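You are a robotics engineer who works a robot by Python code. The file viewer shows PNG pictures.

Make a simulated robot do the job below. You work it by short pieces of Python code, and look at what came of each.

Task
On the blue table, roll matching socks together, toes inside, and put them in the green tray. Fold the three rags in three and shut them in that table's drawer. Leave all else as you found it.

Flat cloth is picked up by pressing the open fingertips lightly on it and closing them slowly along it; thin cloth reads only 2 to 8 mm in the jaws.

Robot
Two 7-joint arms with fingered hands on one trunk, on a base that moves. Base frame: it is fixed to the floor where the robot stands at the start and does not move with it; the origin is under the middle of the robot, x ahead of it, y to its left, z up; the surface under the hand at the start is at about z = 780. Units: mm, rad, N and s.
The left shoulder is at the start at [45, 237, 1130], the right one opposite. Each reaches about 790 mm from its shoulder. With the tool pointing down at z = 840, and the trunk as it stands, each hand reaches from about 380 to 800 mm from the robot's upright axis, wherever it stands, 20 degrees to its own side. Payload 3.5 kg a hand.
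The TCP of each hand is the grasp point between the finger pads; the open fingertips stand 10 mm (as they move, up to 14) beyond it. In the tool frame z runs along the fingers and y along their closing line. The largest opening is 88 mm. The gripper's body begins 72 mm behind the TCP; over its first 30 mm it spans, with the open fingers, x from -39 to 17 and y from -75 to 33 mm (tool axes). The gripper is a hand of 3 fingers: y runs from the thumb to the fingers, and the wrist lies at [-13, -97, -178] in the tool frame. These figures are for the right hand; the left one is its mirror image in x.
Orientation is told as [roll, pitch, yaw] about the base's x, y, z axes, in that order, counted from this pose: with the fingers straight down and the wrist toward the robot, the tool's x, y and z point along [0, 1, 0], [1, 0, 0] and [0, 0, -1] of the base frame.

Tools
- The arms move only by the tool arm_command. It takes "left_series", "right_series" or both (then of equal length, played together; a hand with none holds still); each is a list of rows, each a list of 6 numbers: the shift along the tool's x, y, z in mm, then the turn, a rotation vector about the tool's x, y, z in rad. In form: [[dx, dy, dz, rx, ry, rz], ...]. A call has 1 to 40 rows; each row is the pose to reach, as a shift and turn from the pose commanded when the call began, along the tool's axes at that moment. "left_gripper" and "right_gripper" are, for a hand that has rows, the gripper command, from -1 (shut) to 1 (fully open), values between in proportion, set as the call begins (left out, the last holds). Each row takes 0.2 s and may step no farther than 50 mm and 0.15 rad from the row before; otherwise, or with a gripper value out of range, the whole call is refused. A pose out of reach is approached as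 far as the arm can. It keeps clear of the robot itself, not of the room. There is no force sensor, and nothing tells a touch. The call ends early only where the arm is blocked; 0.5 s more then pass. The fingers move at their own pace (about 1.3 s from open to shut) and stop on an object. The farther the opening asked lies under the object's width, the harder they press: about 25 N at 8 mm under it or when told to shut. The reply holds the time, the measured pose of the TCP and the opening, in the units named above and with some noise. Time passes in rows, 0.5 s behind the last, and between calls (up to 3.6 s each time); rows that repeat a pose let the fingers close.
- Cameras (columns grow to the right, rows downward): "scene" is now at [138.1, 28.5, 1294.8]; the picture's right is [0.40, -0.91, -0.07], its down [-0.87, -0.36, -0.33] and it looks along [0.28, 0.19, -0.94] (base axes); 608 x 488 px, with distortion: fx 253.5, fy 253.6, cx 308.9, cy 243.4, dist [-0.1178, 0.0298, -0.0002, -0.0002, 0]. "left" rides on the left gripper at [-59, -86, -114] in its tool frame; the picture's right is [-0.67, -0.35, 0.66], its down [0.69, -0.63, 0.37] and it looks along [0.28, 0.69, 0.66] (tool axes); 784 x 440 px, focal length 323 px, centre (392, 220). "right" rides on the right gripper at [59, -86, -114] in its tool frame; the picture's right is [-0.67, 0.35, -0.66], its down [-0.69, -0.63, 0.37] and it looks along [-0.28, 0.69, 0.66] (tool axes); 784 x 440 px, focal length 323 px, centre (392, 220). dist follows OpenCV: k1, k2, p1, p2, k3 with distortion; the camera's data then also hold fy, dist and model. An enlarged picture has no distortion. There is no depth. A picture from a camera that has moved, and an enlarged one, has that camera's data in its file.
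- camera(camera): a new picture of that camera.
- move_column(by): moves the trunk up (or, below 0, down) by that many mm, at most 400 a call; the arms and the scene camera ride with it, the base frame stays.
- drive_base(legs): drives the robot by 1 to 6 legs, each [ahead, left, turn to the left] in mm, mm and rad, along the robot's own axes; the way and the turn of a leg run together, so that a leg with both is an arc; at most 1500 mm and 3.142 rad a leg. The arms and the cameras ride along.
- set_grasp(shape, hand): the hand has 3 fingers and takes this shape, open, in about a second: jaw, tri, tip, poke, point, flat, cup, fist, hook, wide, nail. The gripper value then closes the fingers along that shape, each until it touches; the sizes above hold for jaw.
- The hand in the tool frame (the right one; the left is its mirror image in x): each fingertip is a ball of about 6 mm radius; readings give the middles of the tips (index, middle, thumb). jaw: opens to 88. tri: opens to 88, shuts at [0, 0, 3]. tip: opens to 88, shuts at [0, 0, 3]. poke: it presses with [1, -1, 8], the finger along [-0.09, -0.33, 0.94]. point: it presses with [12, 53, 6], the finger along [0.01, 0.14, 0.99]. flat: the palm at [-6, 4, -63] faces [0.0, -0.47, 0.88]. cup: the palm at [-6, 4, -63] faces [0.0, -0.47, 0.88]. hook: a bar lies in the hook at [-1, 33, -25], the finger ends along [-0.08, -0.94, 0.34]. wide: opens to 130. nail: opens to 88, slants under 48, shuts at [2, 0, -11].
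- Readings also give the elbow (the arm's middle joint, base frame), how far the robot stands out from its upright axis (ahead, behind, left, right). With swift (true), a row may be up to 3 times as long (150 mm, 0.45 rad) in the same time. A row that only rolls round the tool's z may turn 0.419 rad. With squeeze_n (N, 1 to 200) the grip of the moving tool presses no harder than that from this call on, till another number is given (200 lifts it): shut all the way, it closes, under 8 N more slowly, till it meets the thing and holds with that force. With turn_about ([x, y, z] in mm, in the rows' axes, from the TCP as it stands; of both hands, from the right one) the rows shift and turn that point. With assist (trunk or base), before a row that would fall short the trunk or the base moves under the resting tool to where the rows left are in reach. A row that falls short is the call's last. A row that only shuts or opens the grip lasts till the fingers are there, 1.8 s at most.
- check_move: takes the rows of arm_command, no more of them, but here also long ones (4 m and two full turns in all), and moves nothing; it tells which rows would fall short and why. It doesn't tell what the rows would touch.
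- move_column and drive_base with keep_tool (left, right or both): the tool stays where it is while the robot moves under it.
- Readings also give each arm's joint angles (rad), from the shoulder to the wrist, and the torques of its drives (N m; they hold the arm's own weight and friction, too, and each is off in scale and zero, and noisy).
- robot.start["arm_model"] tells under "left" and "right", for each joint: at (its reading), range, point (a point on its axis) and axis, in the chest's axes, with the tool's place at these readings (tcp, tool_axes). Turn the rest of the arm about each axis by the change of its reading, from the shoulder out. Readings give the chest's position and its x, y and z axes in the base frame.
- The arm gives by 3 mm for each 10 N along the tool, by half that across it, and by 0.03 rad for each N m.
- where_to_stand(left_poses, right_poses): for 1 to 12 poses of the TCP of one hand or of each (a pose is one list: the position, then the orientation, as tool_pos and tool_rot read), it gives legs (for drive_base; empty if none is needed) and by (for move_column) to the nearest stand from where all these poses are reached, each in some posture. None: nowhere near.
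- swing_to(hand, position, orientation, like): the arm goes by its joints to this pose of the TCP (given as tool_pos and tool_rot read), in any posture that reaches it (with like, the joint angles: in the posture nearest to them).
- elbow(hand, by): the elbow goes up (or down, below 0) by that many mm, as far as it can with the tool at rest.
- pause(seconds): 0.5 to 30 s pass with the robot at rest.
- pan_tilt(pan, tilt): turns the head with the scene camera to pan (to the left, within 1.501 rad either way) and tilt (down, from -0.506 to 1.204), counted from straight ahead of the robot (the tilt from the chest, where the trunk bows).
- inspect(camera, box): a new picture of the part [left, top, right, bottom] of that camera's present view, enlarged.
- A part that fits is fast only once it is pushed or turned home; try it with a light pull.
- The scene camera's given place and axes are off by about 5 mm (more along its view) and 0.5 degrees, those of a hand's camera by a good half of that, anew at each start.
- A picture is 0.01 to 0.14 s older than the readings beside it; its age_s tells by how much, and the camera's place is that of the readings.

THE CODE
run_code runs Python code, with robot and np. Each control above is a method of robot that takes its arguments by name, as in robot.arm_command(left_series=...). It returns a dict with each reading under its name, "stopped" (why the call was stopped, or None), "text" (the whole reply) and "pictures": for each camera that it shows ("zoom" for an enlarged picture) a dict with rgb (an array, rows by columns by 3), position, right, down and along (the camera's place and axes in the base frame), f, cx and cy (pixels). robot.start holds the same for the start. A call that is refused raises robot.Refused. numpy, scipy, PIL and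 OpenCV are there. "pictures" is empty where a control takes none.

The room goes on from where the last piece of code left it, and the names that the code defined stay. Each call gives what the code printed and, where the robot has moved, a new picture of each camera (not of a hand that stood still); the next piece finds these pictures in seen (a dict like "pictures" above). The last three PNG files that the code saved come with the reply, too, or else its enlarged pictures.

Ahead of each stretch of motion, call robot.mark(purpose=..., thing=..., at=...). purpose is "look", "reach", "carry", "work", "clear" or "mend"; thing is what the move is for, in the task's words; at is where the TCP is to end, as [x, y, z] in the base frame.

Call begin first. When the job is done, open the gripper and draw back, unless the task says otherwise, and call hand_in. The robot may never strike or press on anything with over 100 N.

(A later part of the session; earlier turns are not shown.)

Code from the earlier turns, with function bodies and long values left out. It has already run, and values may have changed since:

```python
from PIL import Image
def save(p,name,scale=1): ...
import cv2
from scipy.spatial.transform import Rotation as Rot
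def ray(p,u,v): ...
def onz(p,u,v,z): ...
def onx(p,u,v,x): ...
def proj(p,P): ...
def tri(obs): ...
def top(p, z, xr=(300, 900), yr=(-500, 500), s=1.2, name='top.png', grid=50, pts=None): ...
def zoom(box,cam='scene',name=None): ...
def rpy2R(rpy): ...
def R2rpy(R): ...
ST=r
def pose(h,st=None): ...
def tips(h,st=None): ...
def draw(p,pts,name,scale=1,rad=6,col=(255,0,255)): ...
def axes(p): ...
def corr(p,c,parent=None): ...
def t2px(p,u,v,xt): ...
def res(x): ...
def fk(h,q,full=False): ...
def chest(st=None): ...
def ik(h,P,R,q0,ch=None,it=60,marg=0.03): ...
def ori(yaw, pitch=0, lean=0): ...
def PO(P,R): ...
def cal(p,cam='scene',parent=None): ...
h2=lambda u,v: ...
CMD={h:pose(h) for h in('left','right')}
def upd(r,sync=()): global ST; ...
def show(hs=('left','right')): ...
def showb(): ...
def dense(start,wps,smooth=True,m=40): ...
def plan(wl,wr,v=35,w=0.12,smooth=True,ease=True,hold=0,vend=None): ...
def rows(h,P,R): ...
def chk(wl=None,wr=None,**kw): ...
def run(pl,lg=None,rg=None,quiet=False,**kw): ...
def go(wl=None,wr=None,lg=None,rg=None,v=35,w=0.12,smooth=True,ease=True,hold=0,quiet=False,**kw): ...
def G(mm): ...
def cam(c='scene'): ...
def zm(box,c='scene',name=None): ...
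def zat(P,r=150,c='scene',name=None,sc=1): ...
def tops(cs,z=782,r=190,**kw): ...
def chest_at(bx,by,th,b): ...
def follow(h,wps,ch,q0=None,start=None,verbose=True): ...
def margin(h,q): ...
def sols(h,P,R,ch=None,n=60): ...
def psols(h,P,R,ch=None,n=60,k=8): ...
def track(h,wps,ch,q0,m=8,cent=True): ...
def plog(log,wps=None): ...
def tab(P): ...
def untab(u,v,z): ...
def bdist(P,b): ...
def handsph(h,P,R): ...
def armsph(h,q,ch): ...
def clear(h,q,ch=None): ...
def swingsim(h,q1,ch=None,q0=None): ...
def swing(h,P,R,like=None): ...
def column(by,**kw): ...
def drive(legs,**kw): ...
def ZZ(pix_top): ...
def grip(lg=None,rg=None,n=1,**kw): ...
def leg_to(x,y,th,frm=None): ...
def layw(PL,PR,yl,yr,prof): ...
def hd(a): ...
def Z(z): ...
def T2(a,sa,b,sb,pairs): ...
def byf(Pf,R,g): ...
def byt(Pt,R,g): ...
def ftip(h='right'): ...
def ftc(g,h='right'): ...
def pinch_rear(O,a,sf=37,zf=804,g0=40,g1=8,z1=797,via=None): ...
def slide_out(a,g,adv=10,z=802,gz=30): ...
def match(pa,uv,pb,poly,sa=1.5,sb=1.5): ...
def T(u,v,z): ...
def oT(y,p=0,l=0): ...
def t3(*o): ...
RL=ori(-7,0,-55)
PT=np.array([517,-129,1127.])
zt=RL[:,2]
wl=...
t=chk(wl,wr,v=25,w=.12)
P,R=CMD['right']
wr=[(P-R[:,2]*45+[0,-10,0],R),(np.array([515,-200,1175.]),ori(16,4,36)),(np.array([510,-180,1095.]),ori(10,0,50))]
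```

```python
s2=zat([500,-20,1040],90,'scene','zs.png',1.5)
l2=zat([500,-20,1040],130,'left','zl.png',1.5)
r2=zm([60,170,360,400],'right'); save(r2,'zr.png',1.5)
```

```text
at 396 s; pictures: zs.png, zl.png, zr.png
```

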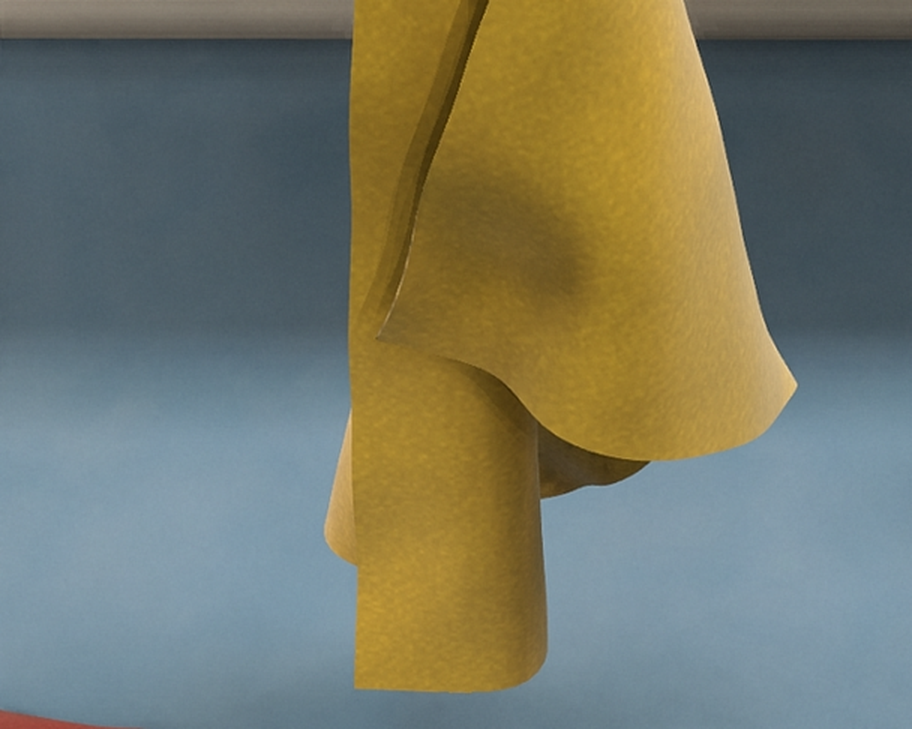

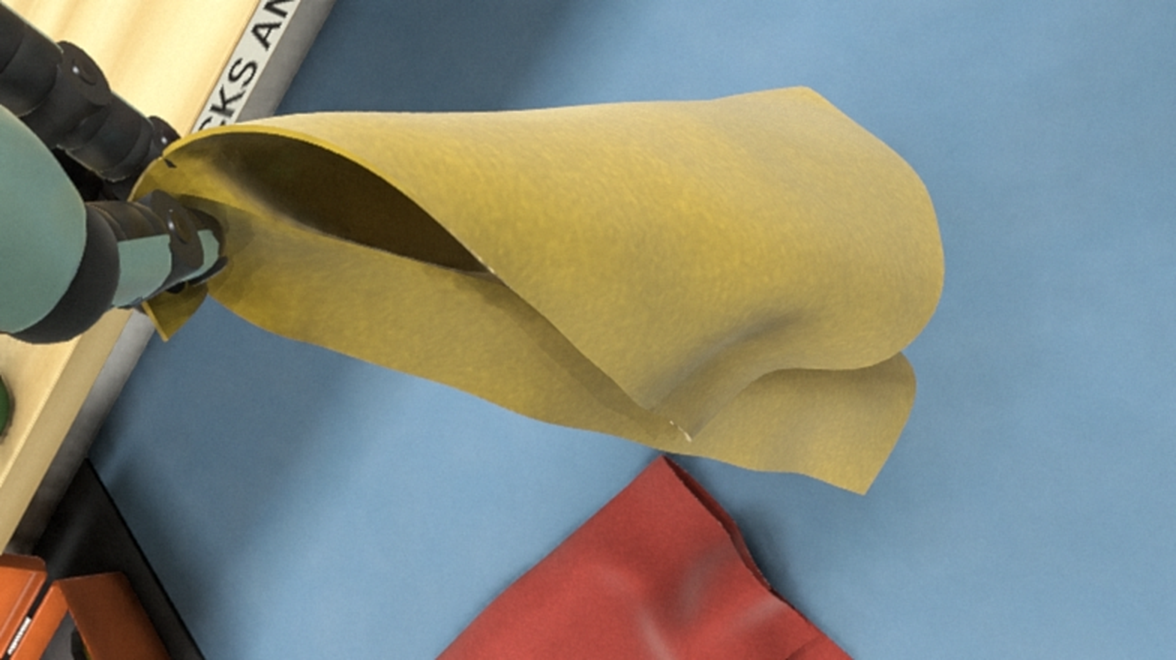

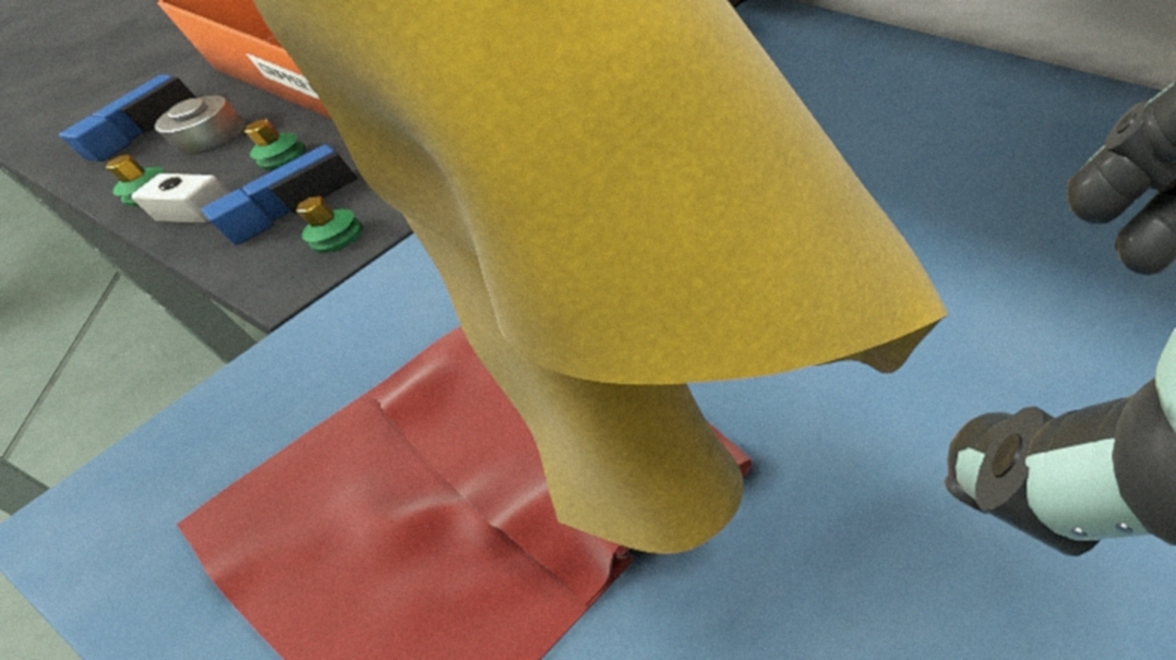

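```python
print('B',t3((s2,377,340),(l2,691,440)),'D',t3((s2,356,688),(l2,865,493),(r2,557,520)))
qL=np.array(ST['left_joint angles']); ch0=chest()
for P in ([540,0,1230],[560,60,1230],[580,30,1200]):
  for y,p,l in ((-30,0,50),(-45,0,60),(-60,0,70),(-45,20,60),(-30,25,60),(-75,0,75)):
    r=track('left',[(np.array(P,float),ori(y,p,l))],ch0,qL,m=20)[-1]; print(P,(y,p,l),round(r[0]),round(r[2],2),r[3].round(2),r[4][3].round())
```

```text
B (array([ 479.7,   -1.5, 1071.4]), [0.2, 0.2]) D (array([461.2,   5.4, 948.1]), [2.9, 1.3, 1.9])
[540, 0, 1230] (-30, 0, 50) 0 0.69 [ 1.89  0.57 -1.34  1.77  1.64 -2.17  1.41] [ 357.  223. 1363.]
[540, 0, 1230] (-45, 0, 60) 0 0.56 [ 1.77  0.63 -1.27  1.95  1.36 -2.09  1.13] [ 361.  251. 1333.]
[540, 0, 1230] (-60, 0, 70) 0 0.39 [ 1.63  0.72 -1.22  2.12  1.01 -1.86  0.8 ] [ 356.  290. 1300.]
[540, 0, 1230] (-45, 20, 60) 0 0.36 [ 1.5   0.77 -1.09  2.16  0.93 -1.7   0.8 ] [ 348.  315. 1271.]
[540, 0, 1230] (-30, 25, 60) 0 0.4 [ 1.65  0.71 -1.25  2.11  1.02 -1.94  1.14] [ 357.  284. 1306.]
[540, 0, 1230] (-75, 0, 75) 0 0.3 [ 1.46  0.84 -1.13  2.21  0.75 -1.48  0.44] [ 338.  336. 1266.]
[560, 60, 1230] (-30, 0, 50) 0 0.67 [ 1.76  0.72 -1.25  1.85  1.54 -2.13  1.26] [ 352.  278. 1340.]
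[560, 60, 1230] (-45, 0, 60) 0 0.5 [ 1.62  0.79 -1.17  2.02  1.25 -1.99  0.95] [ 348.  308. 1307.]
[560, 60, 1230] (-60, 0, 70) 0 0.35 [ 1.48  0.89 -1.11  2.16  0.92 -1.7   0.6 ] [ 332.  346. 1276.]
[560, 60, 1230] (-45, 20, 60) 0 0.34 [ 1.34  0.92 -0.95  2.18  0.89 -1.52  0.59] [ 320.  365. 1249.]
[560, 60, 1230] (-30, 25, 60) 0 0.36 [ 1.5   0.88 -1.14  2.16  0.91 -1.77  0.93] [ 334.  341. 1280.]
[560, 60, 1230] (-75, 0, 75) 0 0.29 [ 1.29  1.   -0.98  2.22  0.73 -1.27  0.23] [ 304.  386. 1245.]
[580, 30, 1200] (-30, 0, 50) 0 0.78 [ 1.73  0.6  -1.28  1.72  1.43 -2.08  1.24] [ 365.  247. 1318.]
[580, 30, 1200] (-45, 0, 60) 0 0.62 [ 1.61  0.67 -1.23  1.9   1.15 -1.93  0.95] [ 361.  277. 1292.]
[580, 30, 1200] (-60, 0, 70) 0 0.47 [ 1.5   0.78 -1.22  2.05  0.82 -1.65  0.65] [ 348.  317. 1268.]
[580, 30, 1200] (-45, 20, 60) 0 0.44 [ 1.37  0.82 -1.07  2.07  0.77 -1.48  0.64] [ 336.  339. 1242.]
[580, 30, 1200] (-30, 25, 60) 0 0.48 [ 1.51  0.76 -1.23  2.04  0.81 -1.74  0.97] [ 350.  311. 1270.]
[580, 30, 1200] (-75, 0, 75) 0 0.4 [ 1.35  0.9  -1.13  2.11  0.6  -1.25  0.32] [ 324.  359. 1242.]
at 396 s; pictures: none, as the robot has not moved
```

```python
wl=[(np.array([550,20,1235.]),ori(-38,0,64))]
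t=chk(wl,None,v=25,w=.13)
if 'short' not in t:
    robot.mark(purpose='work',thing='yellow rag (present its second corner)',at=wl[0][0].tolist())
    go(wl,None,v=25,w=.13,hold=2)
    s1=zat([540,0,1060],190,'scene','zs.png',1.5); r1=cam('right'); save(r1,'zr.png',1.5)
```

```text
9 rows: every row is in reach
left fingertips at the last pose, as now bent (base frame): [[554.0, 18.0, 1228.0], [551.0, 27.0, 1242.0], [550.0, 22.0, 1233.0]]
left [ 550.9   19.8 1235.2] rpy [ 64.   0. -38.] err [ 0.9 -0.2  0.2] [-0.001  0.004  0.002] gap 0.0 elbow [370.0, 244.0, 1289.0] q [ 1.61  0.54 -1.12  1.9   1.37 -2.41  1.19]
at 402 s; pictures: scene, left, zs.png, zr.png
```

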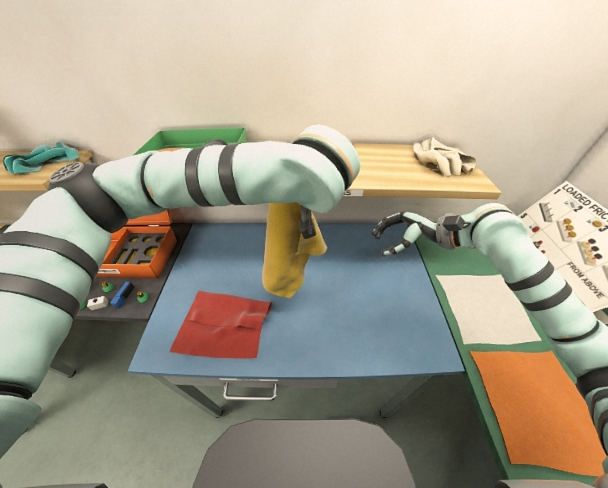

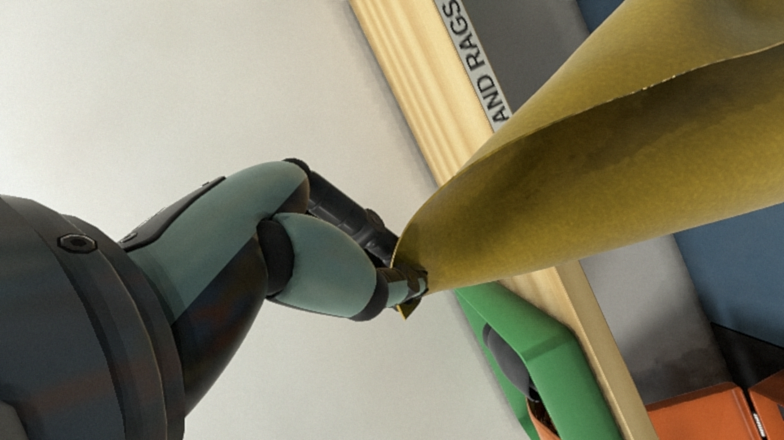

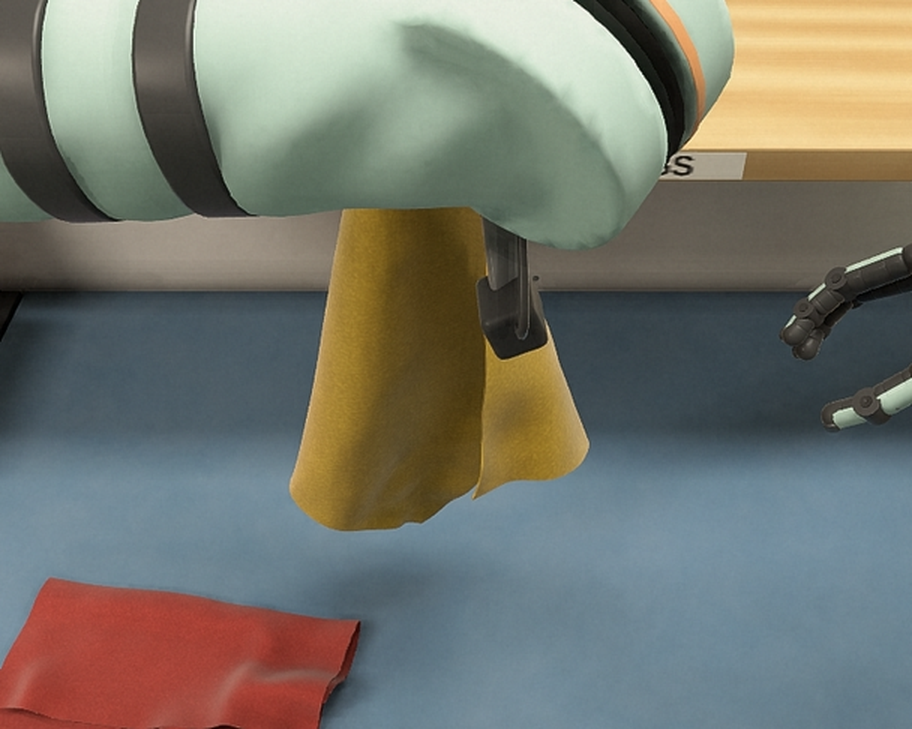

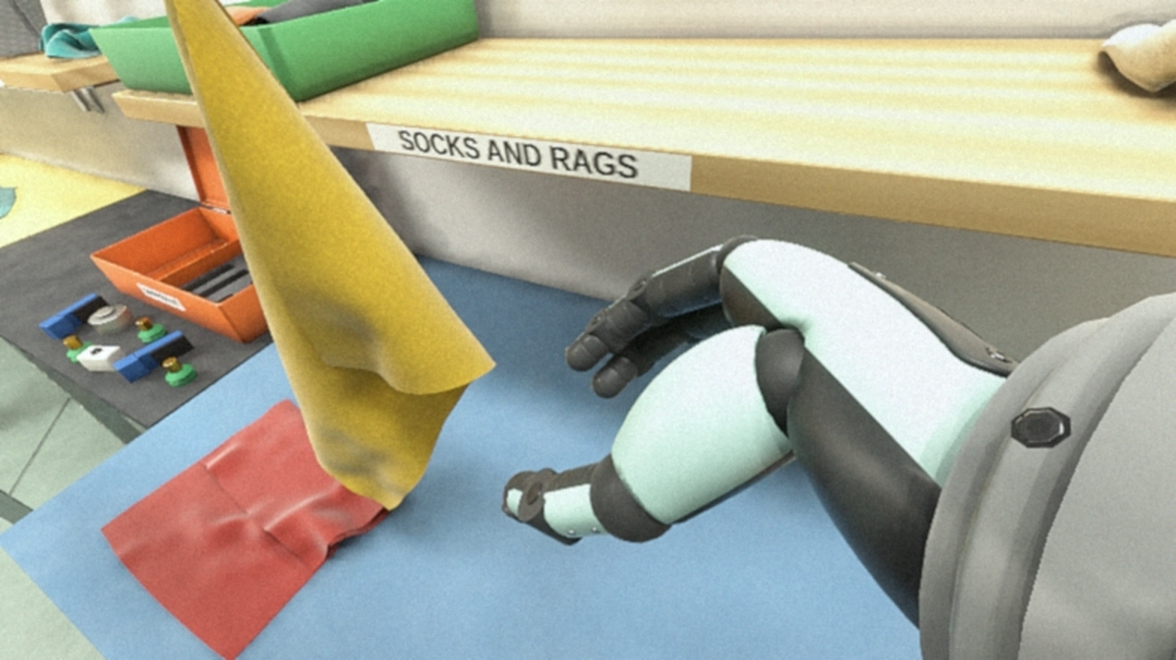

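```python
s2=zat([530,-15,1030],75,'scene','zs.png',1.5)
r2=zm([160,170,350,350],'right'); save(r2,'zr.png',1.5)
l2=zm([560,0,784,220],'left'); save(l2,'zl.png',1.5)
```

```text
at 407 s; pictures: zs.png, zr.png, zl.png
```

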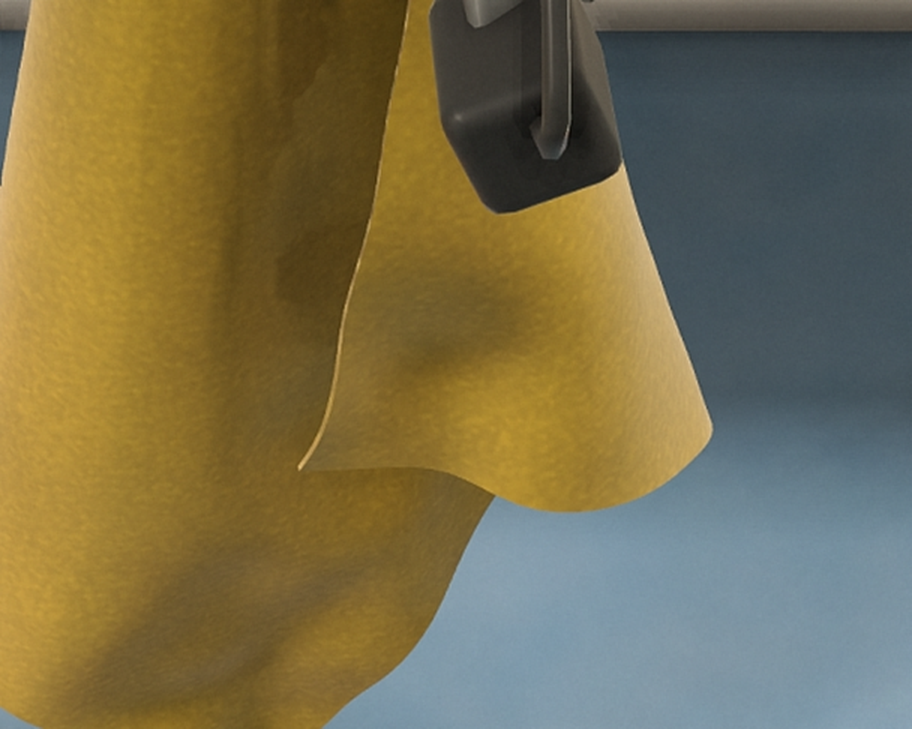

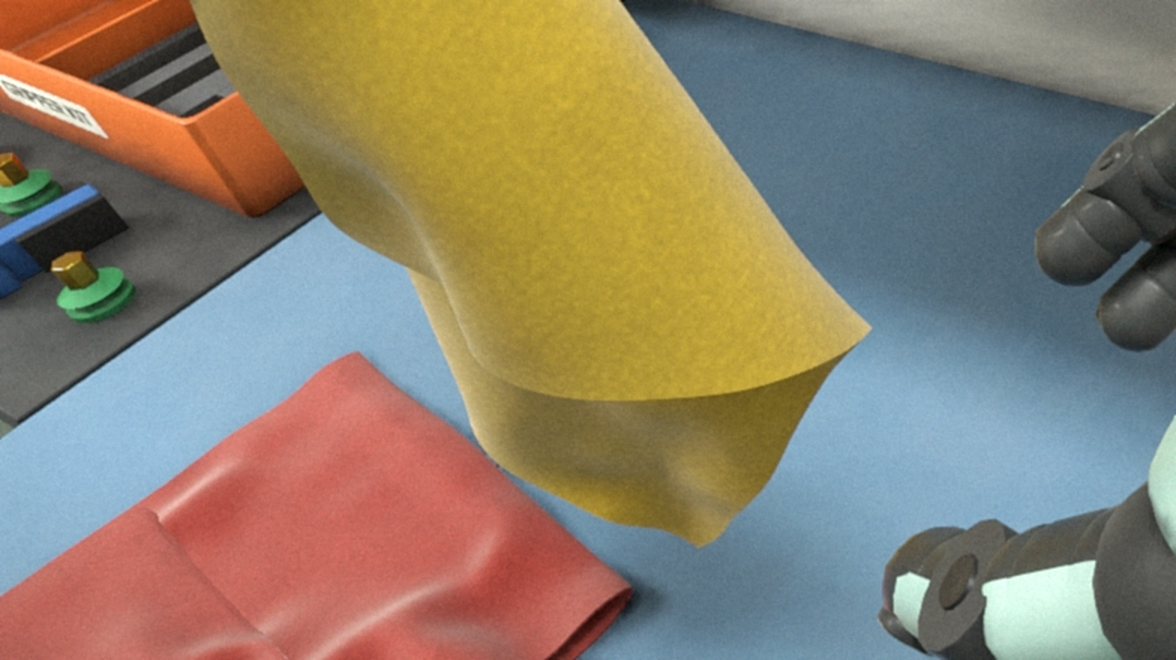

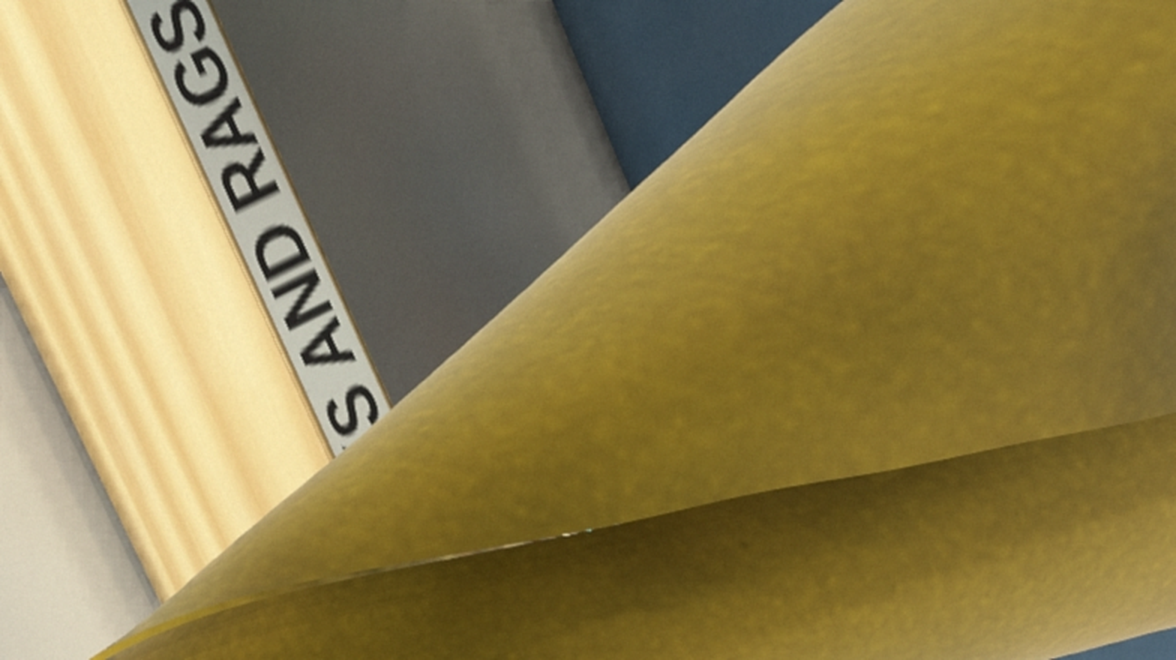

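```python
print('B',t3((s2,299,467),(r2,328,217)))
hem=[(299,467),(360,469),(420,467),(470,482),(520,505),(570,512),(640,497),(690,462),(712,430)]
for uv in [(365,247),(410,267),(445,290),(480,368),(560,397),(700,398),(800,372),(870,326)]: print('hem',uv,match(r2,uv,s2,hem))
edge=[(299,467),(325,425),(338,370),(345,310),(372,220),(385,130),(405,10)]
for uv in [(305,180),(270,135),(235,90),(200,25)]: print('edge r',match(r2,uv,s2,edge))
for uv in [(1170,413),(1000,447),(800,485)]: print('edge l',match(l2,uv,s2,edge))
inner=[(495,495),(455,570),(430,630),(390,675),(325,728)]
for uv in [(830,370),(790,440),(760,495),(700,546)]: print('inner',match(r2,uv,s2,inner))
```

```text
B (array([ 504.6,   17.2, 1043.1]), [9.9, 9.9])
hem (365, 247) (array([ 509.7,   18.1, 1032.7]), 7.1, array([299., 467.]))
hem (410, 267) (array([ 517.2,   19.2, 1021.4]), 5.4, array([299., 467.]))
hem (445, 290) (array([ 523. ,   20. , 1010.9]), 3.0, array([299., 467.]))
hem (480, 368) (array([ 509.6,  -17.8, 1019. ]), 0.0, array([472., 483.]))
hem (560, 397) (array([ 518.6,  -25.5, 1002.9]), 0.0, array([511., 501.]))
hem (700, 398) (array([552.2, -22.2, 963.8]), 0.0, array([504., 498.]))
hem (800, 372) (array([597.3,  -4.6, 918.1]), 0.0, array([444., 474.]))
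hem (870, 326) (array([669.1,  44.3, 840.9]), 4.3, array([299., 467.]))
edge r (array([ 508.5,    6.1, 1067.8]), 0.0, array([344., 318.]))
edge r (array([ 506.9,    3.1, 1081.9]), 0.0, array([356., 273.]))
edge r (array([ 505.4,   -0. , 1094.9]), 0.1, array([369., 229.]))
edge r (array([ 506. ,   -2.3, 1109.7]), 0.1, array([379., 170.]))
edge l (array([ 440.9,  -12. , 1187.2]), 0.1, array([391.,  93.]))
edge l (array([ 444. ,  -12.6, 1190.9]), 0.1, array([397.,  60.]))
edge l (array([ 448.4,  -13.6, 1195.8]), 0.1, array([404.,  14.]))
inner (array([597.9, -16.3, 917.2]), 4.8, array([495., 495.]))
inner (array([581.4,  -9.2, 902.9]), 0.1, array([459., 562.]))
inner (array([570.9,   4.4, 876.5]), 0.0, array([405., 658.]))
inner (array([554.2,  22.6, 862.3]), 3.8, array([325., 728.]))
at 407 s; pictures: none, as the robot has not moved
```

```python
PLp=pose('left')[0]
im=np.array(Image.open('zr.png')).copy()
for z in range(1000,1070,10):
    X=onz(s2,299/1.5,467/1.5,z); uv=proj(r2,X)*1.5; print(X.round(),round(np.linalg.norm(X-PLp)),uv.round())
    cv2.circle(im,tuple(int(x) for x in uv),4,(255,0,0),-1); cv2.putText(im,str(z),(int(uv[0])+6,int(uv[1])),0,.45,(0,0,0),1)
Image.fromarray(im).save('zr2.png')
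r3=zm([200,200,290,290],'right'); save(r3,'zr3.png',1.5)
print(r2['position'],s2['position'],l2['position'])
```

```text
[ 528.   21. 1000.] 236 [478. 317.]
[ 520.   19. 1010.] 227 [436. 314.]
[ 511.   18. 1020.] 219 [392. 310.]
[ 503.   16. 1030.] 211 [343. 307.]
[ 494.   15. 1040.] 203 [289. 303.]
[ 486.   13. 1050.] 196 [230. 298.]
[ 477.   12. 1060.] 190 [165. 293.]
[ 435.59  -243.892 1212.579] [ 136.375  -44.398 1461.175] [ 405.904  -29.688 1235.255]
at 411 s; pictures: zr2.png, zr3.png
```

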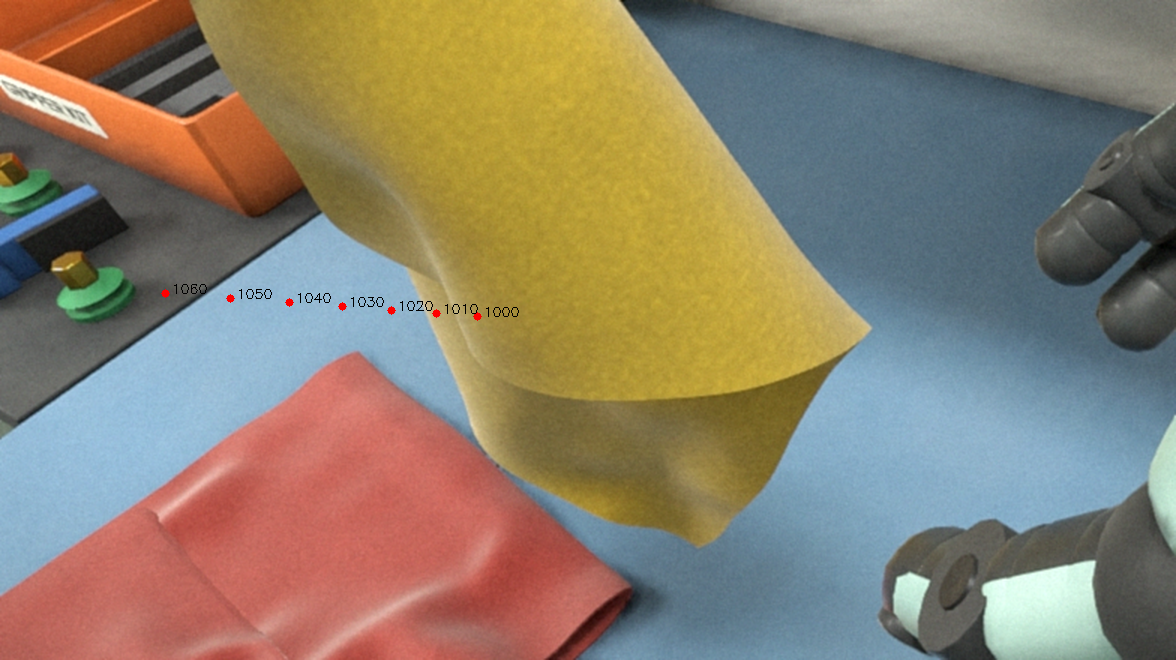

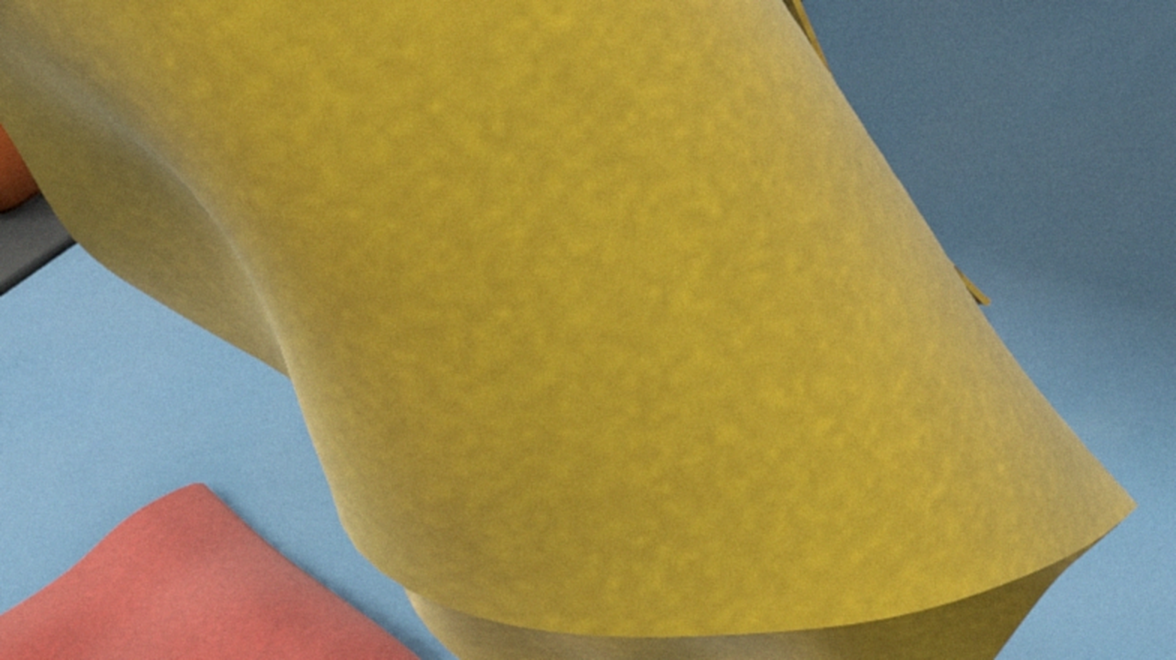

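```python
s2=zat([530,-5,1030],85,'scene','zs.png',1.5)
r2=zm([160,170,350,350],'right'); save(r2,'zr.png',1.5)
l2=cam('left'); save(l2,'zl.png',1.5)
```

```text
at 416 s; pictures: zs.png, zr.png, zl.png
```

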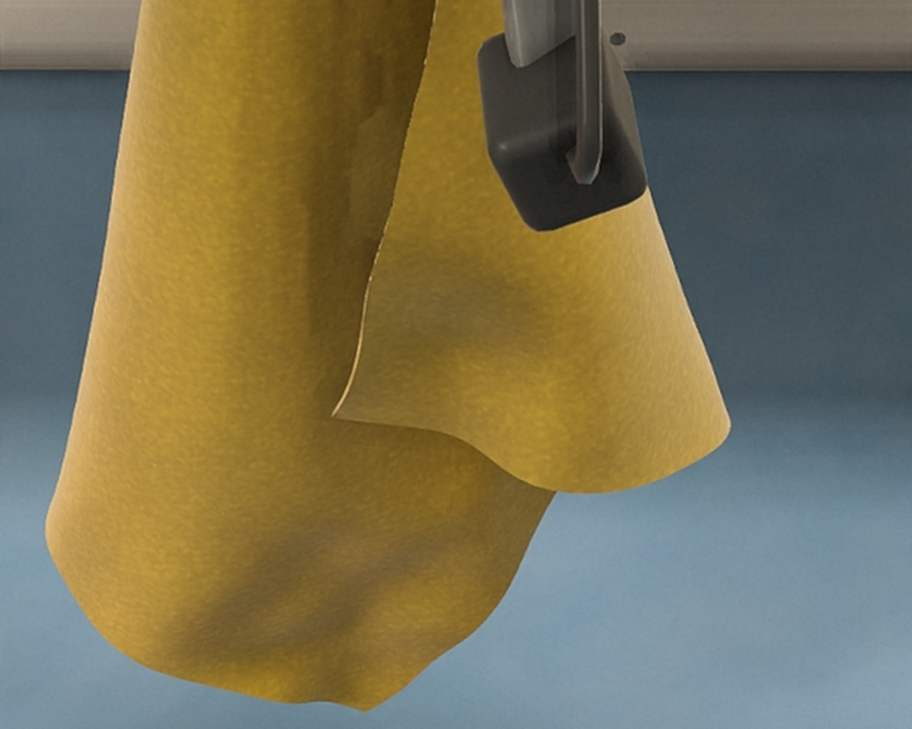

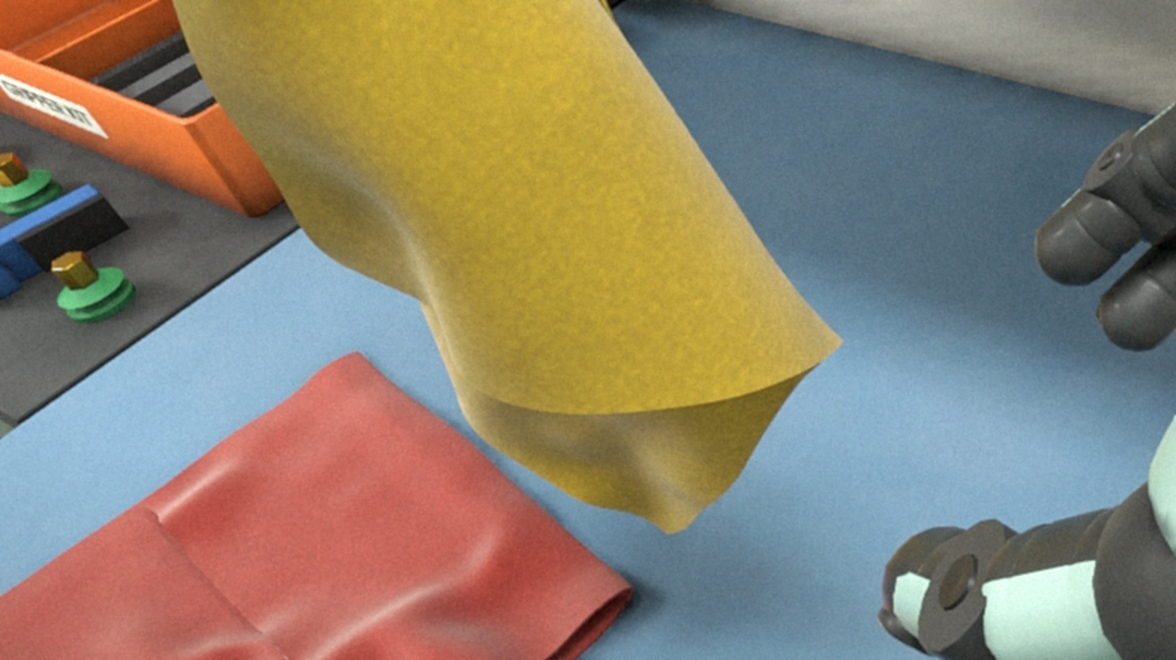

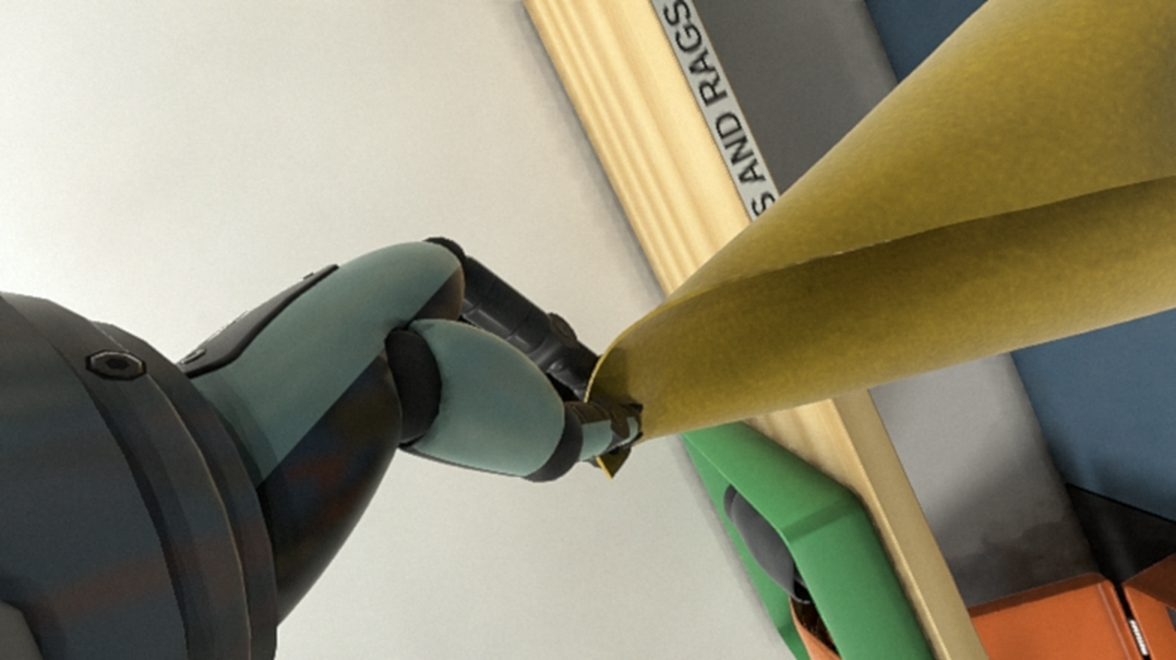

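```python
print('B',t3((s2,333,415),(r2,316,243)))
for z in (1010,1020,1030,1040,1050):
    X=onz(s2,333/1.5,415/1.5,z); print(X.round(),round(np.linalg.norm(X-PLp)),(proj(r2,X)*1.5).round())
hem=[(333,415),(400,427),(450,437),(500,467),(545,490),(600,492),(670,470),(720,442),(731,425)]
for uv in [(365,275),(420,300),(460,380),(560,412),(700,405),(800,365),(843,342)]: print('hem',uv,match(r2,uv,s2,hem))
edge=[(333,415),(355,370),(366,300),(385,230),(410,130),(437,0)]
for uv in [(290,205),(250,145),(215,95),(180,20)]: print('edge r',match(r2,uv,s2,edge))
for uv in [(1170,178),(1000,213),(800,262)]: print('edge l',match(l2,uv,s2,edge))
qL=np.array(ST['left_joint angles']); ch0=chest()
for P in ([560,-40,1240],[580,-60,1260],[570,0,1260]):
  for y,p,l in ((0,0,55),(15,0,50),(0,20,60),(20,25,55),(40,25,45)):
    r=track('left',[(np.array(P,float),ori(y,p,l))],ch0,qL,m=20)[-1]; print(P,(y,p,l),round(r[0]),round(r[2],2),r[3].round(2),r[4][3].round(),r[4][5].round())
```

```text
B (array([ 506.7,   23.1, 1041.7]), [1.9, 1.9])
[ 532.   28. 1010.] 226 [456. 272.]
[ 523.   26. 1020.] 217 [413. 268.]
[ 515.   24. 1030.] 208 [367. 264.]
[ 506.   23. 1040.] 200 [316. 259.]
[ 497.   21. 1050.] 193 [260. 254.]
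hem (365, 275) (array([ 510.7,   16.9, 1032.9]), 0.0, array([363., 420.]))
hem (420, 300) (array([ 514.3,    5.9, 1026.2]), 0.0, array([414., 430.]))
hem (460, 380) (array([ 503.9,  -20.4, 1022.2]), 0.0, array([525., 480.]))
hem (560, 412) (array([ 514.2,  -32.5, 1006.2]), 0.0, array([579., 491.]))
hem (700, 405) (array([551.4, -22.1, 961.7]), 0.0, array([543., 489.]))
hem (800, 365) (array([600.4,  -1.6, 916.9]), 0.1, array([481., 456.]))
hem (843, 342) (array([632.8,  14.8, 888. ]), 0.1, array([436., 434.]))
edge r (array([ 506.2,   16.4, 1058.8]), 0.0, array([357., 358.]))
edge r (array([ 505.8,   13.4, 1076.8]), 0.1, array([366., 302.]))
edge r (array([ 504.9,   10.1, 1091.1]), 0.0, array([377., 259.]))
edge r (array([ 506.1,    6. , 1108.7]), 0.1, array([394., 196.]))
edge l (array([ 477.7,    2.2, 1135.7]), 0.1, array([394., 196.]))
edge l (array([ 486. ,   -3.1, 1157.3]), 0.0, array([420.,  81.]))
edge l (array([ 447.3,  -15.6, 1211.4]), 5.1, array([437.,   0.]))
[560, -40, 1240] (0, 0, 55) 0 0.51 [ 2.14  0.11 -1.68  1.    2.08 -2.33  1.62] [ 327.   72. 1385.] [ 463. -178. 1352.]
[560, -40, 1240] (15, 0, 50) 0 0.35 [ 2.14 -0.06 -1.77  0.6   2.3  -2.45  1.69] [ 314.   31. 1360.] [ 499. -189. 1364.]
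[560, -40, 1240] (0, 20, 60) 0 0.56 [ 2.08  0.27 -1.61  1.44  1.72 -2.3   1.69] [ 343.  121. 1387.] [ 408. -150. 1318.]
[560, -40, 1240] (20, 25, 55) 0 0.51 [ 2.18  0.11 -1.78  1.16  2.   -2.35  1.87] [ 323.   71. 1393.] [ 438. -181. 1319.]
[560, -40, 1240] (40, 25, 45) 0 0.31 [ 2.19 -0.09 -1.94  0.68  2.35 -2.48  2.03] [ 306.   21. 1363.] [ 484. -203. 1334.]
[580, -60, 1260] (0, 0, 55) 0 0.37 [ 2.11 -0.04 -1.57  0.66  1.91 -2.31  1.4 ] [ 318.   36. 1359.] [ 483. -198. 1372.]
[580, -60, 1260] (15, 0, 50) 21 0.23 [ 1.96 -0.16 -0.87  0.42  1.35 -2.63  1.55] [ 314.   17. 1326.] [ 502. -190. 1392.]
[580, -60, 1260] (0, 20, 60) 0 0.59 [ 2.04  0.2  -1.52  1.25  1.61 -2.28  1.52] [ 343.  103. 1372.] [ 428. -169. 1338.]
[580, -60, 1260] (20, 25, 55) 0 0.42 [ 2.13  0.02 -1.67  0.9   1.85 -2.35  1.69] [ 322.   50. 1369.] [ 458. -201. 1339.]
[580, -60, 1260] (40, 25, 45) 9 0.15 [ 2.01 -0.25 -1.2   0.29  1.47 -2.56  1.77] [ 296.   -8. 1316.] [ 493. -214. 1355.]
[570, 0, 1260] (0, 0, 55) 0 0.54 [ 2.14  0.25 -1.67  1.12  2.05 -2.32  1.59] [ 333.  111. 1402.] [ 473. -138. 1372.]
[570, 0, 1260] (15, 0, 50) 0 0.44 [ 2.16  0.11 -1.78  0.79  2.3  -2.42  1.7 ] [ 325.   71. 1388.] [ 509. -149. 1384.]
[570, 0, 1260] (0, 20, 60) 0 0.56 [ 2.05  0.41 -1.57  1.54  1.67 -2.3   1.63] [ 346.  163. 1394.] [ 418. -110. 1338.]
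[570, 0, 1260] (20, 25, 55) 0 0.52 [ 2.18  0.26 -1.76  1.28  1.96 -2.34  1.85] [ 329.  111. 1410.] [ 448. -141. 1339.]
[570, 0, 1260] (40, 25, 45) 0 0.43 [ 2.22  0.07 -1.95  0.88  2.31 -2.43  2.03] [ 315.   58. 1395.] [ 494. -163. 1354.]
at 416 s; pictures: none, as the robot has not moved
```

```python
qR=np.array(ST['right_joint angles']); B0=np.array([507,23,1041.])
def gapLR(qa,qb,ch):
    Ca,ra,_=armsph('left',qa,ch); Cb,rb,_=armsph('right',qb,ch)
    return (np.linalg.norm(Ca[:,None]-Cb[None],axis=2)-ra[:,None]-rb[None]).min()
for P in ([560,40,1240],[570,80,1240],[540,60,1240]):
  for rho in (45,60,75):
    l=track('left',[(np.array(P,float),ori(-38+rho,0,64))],ch0,qL,m=20)[-1]
    Bn=np.array(P)+Rot.from_euler('z',rho,degrees=True).apply(B0-PLp)
    th=-70+rho+90
    r=track('right',[(Bn+Z(15),ori(th,0,-50))],ch0,qR,m=25)[-1]
    print(P,rho,'L',round(l[0]),round(l[2],2),'B',Bn.round(),'th',th,'R',round(r[0]),round(r[2],2),r[3].round(1),'gap',round(gapLR(l[3],r[3],ch0)))
```

```text
[560, 40, 1240] 45 L 0 0.49 B [ 527.   11. 1046.] th 65 R 0 0.6 [ 1.2  0.4 -1.1  1.9  0.8 -1.8  0.7] gap 61
[560, 40, 1240] 60 L 0 0.33 B [ 535.    4. 1046.] th 80 R 0 0.55 [ 1.   0.5 -1.   2.   0.7 -1.4  0.3] gap 64
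[560, 40, 1240] 75 L 6 0.03 B [ 546.   -2. 1046.] th 95 R 0 0.59 [ 0.9  0.5 -0.8  1.9  0.9 -1.2 -0.3] gap 40
[570, 80, 1240] 45 L 0 0.5 B [ 537.   51. 1046.] th 65 R 0 0.71 [ 1.3  0.3 -1.2  1.8  0.8 -1.7  0.7] gap 61
[570, 80, 1240] 60 L 0 0.39 B [ 545.   44. 1046.] th 80 R 0 0.69 [ 1.1  0.4 -1.   1.8  0.7 -1.4  0.3] gap 67
[570, 80, 1240] 75 L 3 0.05 B [ 556.   38. 1046.] th 95 R 0 0.72 [ 1.   0.5 -0.9  1.8  0.9 -1.1 -0.2] gap 29
[540, 60, 1240] 45 L 0 0.52 B [ 507.   31. 1046.] th 65 R 0 0.6 [ 1.2  0.4 -1.2  1.9  0.8 -1.8  0.8] gap 56
[540, 60, 1240] 60 L 0 0.3 B [ 515.   24. 1046.] th 80 R 0 0.53 [ 1.1  0.5 -1.   2.   0.7 -1.5  0.4] gap 67
[540, 60, 1240] 75 L 15 0.03 B [ 526.   18. 1046.] th 95 R 0 0.56 [ 1.   0.5 -0.9  2.   0.9 -1.2 -0.1] gap 60
at 416 s; pictures: none, as the robot has not moved
```

```python
wl=[(np.array([565,58,1240.]),ori(14,0,64))]; wr=[(np.array([445,-65,1090.]),ori(62,0,-30))]
t=chk(wl,wr,v=25,w=.12)
if 'short' not in t:
    robot.mark(purpose='reach',thing='second corner of the yellow rag',at=wr[0][0].tolist())
    go(wl,wr,rg=G(34),v=25,w=.12)
```

```text
15 rows: every row is in reach
left fingertips at the last pose, as now bent (base frame): [[569.0, 60.0, 1233.0], [560.0, 63.0, 1247.0], [563.0, 58.0, 1237.0]]
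right fingertips at the last pose, as now bent (base frame): [[455.0, -40.0, 1085.0], [465.0, -46.0, 1092.0], [433.0, -89.0, 1088.0]]
left [ 565.8   58.5 1240.5] rpy [64. -0. 14.] err [0.8 0.5 0.5] [ 0.001 -0.004 -0.001] gap 0.0 elbow [335.0, 109.0, 1395.0] q [ 2.16  0.23 -1.9   1.08  2.32 -2.52  1.78]
right [ 444.9  -64.8 1090.1] rpy [-30.   0.  62.] err [-0.1  0.2  0.1] [-0.002 -0.     0.002] gap 32.3 elbow [364.0, -385.0, 1168.0] q [ 1.15  0.69 -0.94  2.33  1.32 -1.97  1.05]
at 420 s; pictures: scene, right, left
```

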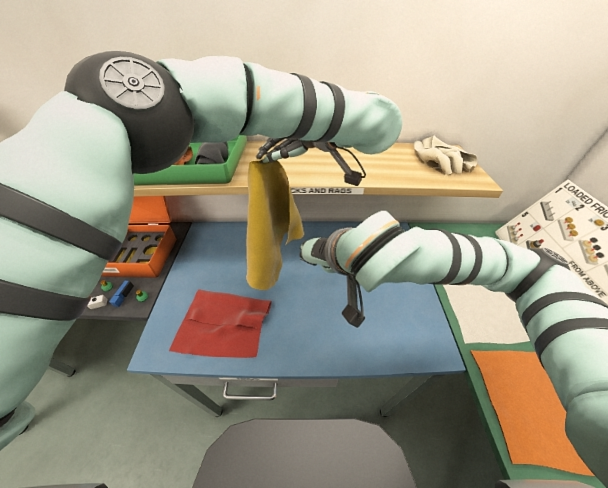

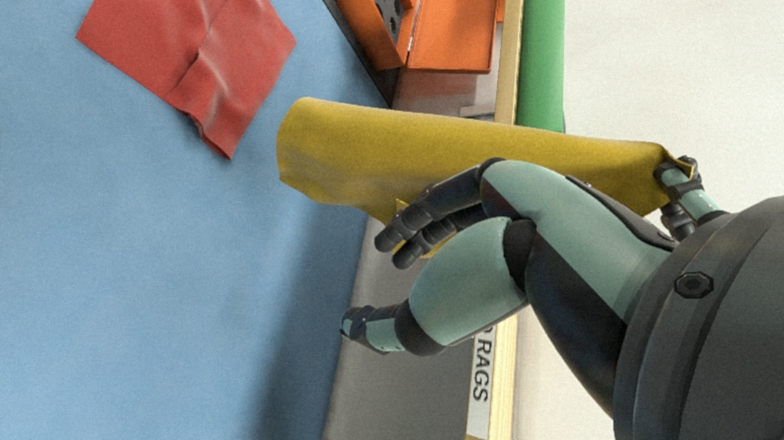

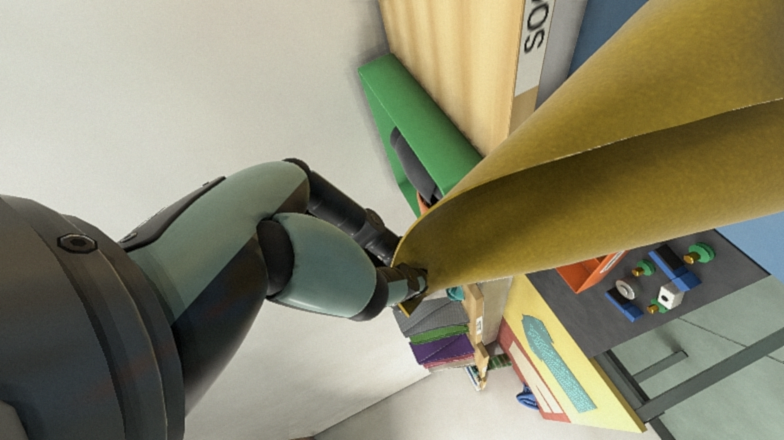

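```python
Bg=[535,27,1046]
s2=zat(Bg,85,'scene','zs.png',1.5); r2=zat(Bg,85,'right','zr.png',1.5)
```

```text
at 424 s; pictures: zs.png, zr.png
```

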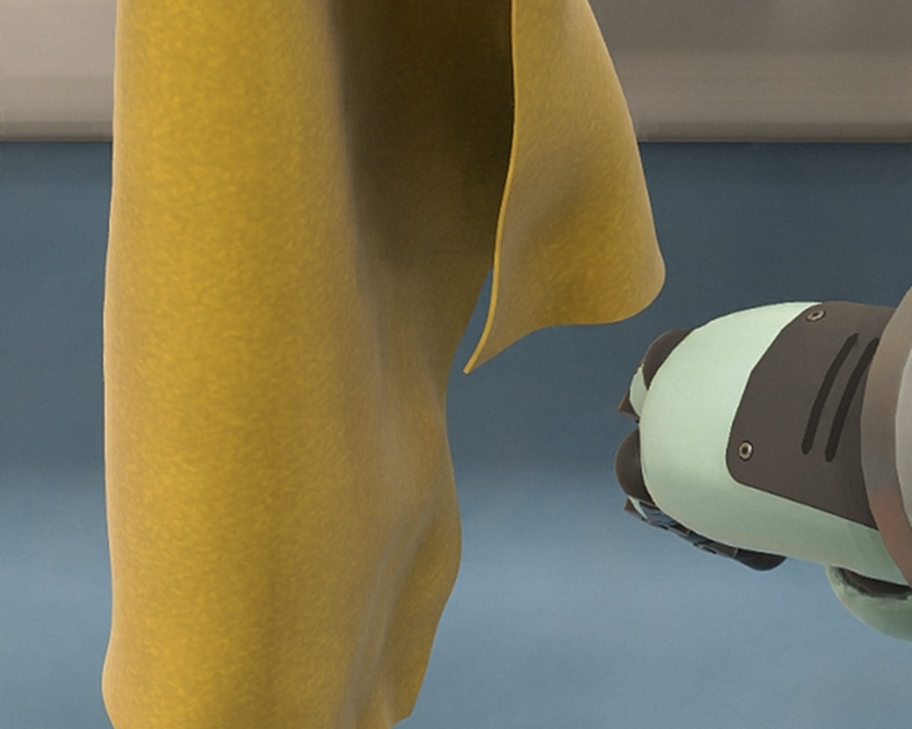

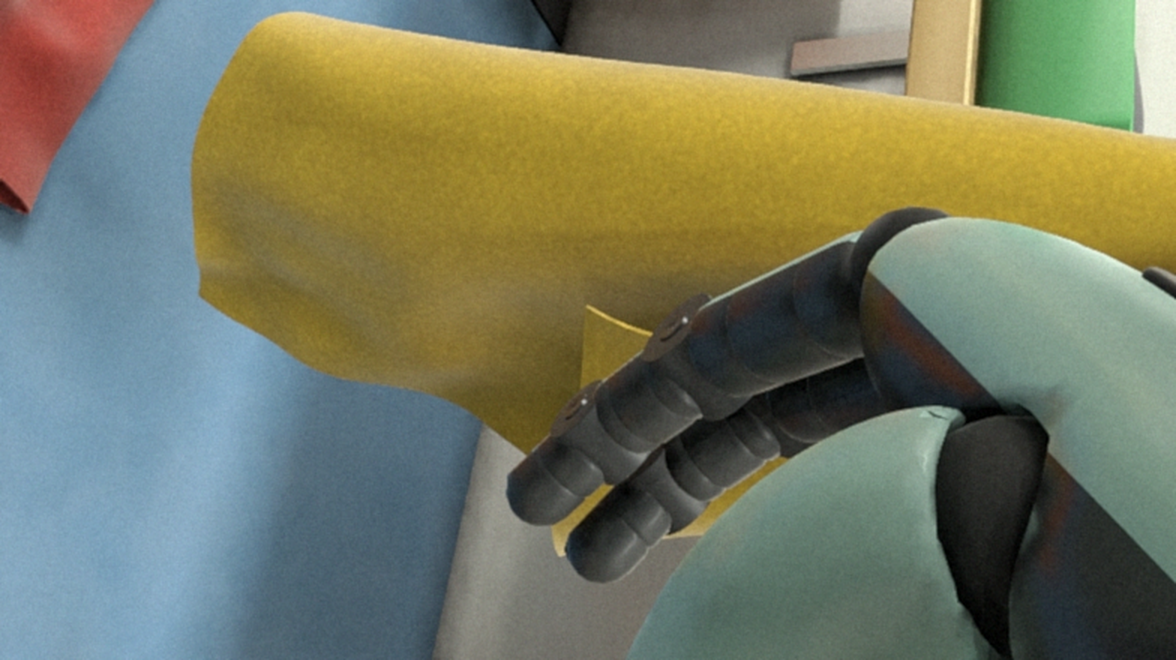

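```python
print('B',t3((s2,466,373),(r2,587,306)))
hem=[(466,373),(505,348),(545,327),(600,323),(640,312),(664,275)]
for uv in [(583,345),(581,388),(553,535),(560,557)]: print('hem',uv,match(r2,uv,s2,hem))
edge=[(466,373),(487,330),(497,260),(503,200),(514,130),(512,0)]
for uv in [(615,323),(648,336)]: print('edge r',match(r2,uv,s2,edge))
inner=[(492,270),(460,345),(446,410),(460,530),(440,620),(412,716)]
for uv in [(525,450),(470,412),(420,390),(320,373),(200,296)]: print('inner',match(r2,uv,s2,inner))
```

```text
B (array([ 526.1,   26.5, 1050.3]), [2.7, 2.7])
hem (583, 345) (array([ 537.8,   24.1, 1043.3]), 0.0, array([475., 367.]))
hem (581, 388) (array([ 549.3,   17.1, 1039.4]), 0.1, array([511., 345.]))
hem (553, 535) (array([ 584.9,  -14.2, 1022.1]), 0.1, array([649., 298.]))
hem (560, 557) (array([ 595.6,  -17.6, 1020.4]), 0.3, array([664., 275.]))
edge r (array([ 523.8,   23.2, 1057.8]), 0.1, array([469., 367.]))
edge r (array([ 523.8,   19.5, 1067. ]), 0.0, array([483., 339.]))
inner (array([646.1,  34.8, 972.2]), 0.6, array([492., 270.]))
inner (array([635.9,  44.6, 951.7]), 0.2, array([461., 342.]))
inner (array([625.3,  48.8, 934.1]), 0.0, array([446., 410.]))
inner (array([600.9,  44.2, 906.1]), 0.1, array([459., 536.]))
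inner (array([558.1,  53.5, 881.5]), 0.1, array([416., 703.]))
at 424 s; pictures: none, as the robot has not moved
```

```python
RR=ori(68,5,-50); PT=np.array([539,15,1063.]); zt=RR[:,2]
wr=[(PT-75*zt+[0,-18,-10],ori(66,3,-42)),(PT-40*zt,RR),(PT,RR)]
t=chk(None,wr,v=24)
if 'short' not in t:
    robot.mark(purpose='reach',thing='second corner of the yellow rag',at=PT.tolist())
    go(None,wr,v=24)
    r3=zat(PT,70,'right','zr.png',1.5); print(tips('right').round())
```

```text
8 rows: every row is in reach
right fingertips at the last pose, as now bent (base frame): [[546.0, 38.0, 1058.0], [554.0, 35.0, 1069.0], [535.0, -7.0, 1060.0]]
right [ 538.5   16.3 1062.9] rpy [-50.  -3.  72.] err [-0.5  1.3 -0.1] [-0.002 -0.001  0.001] gap 32.3 elbow [376.0, -327.0, 1155.0] q [ 1.2   0.51 -1.16  1.95  0.71 -1.53  0.64]
[[ 546.   39. 1057.]
 [ 554.   35. 1069.]
 [ 535.   -6. 1060.]]
at 428 s; pictures: scene, right, zr.png
```

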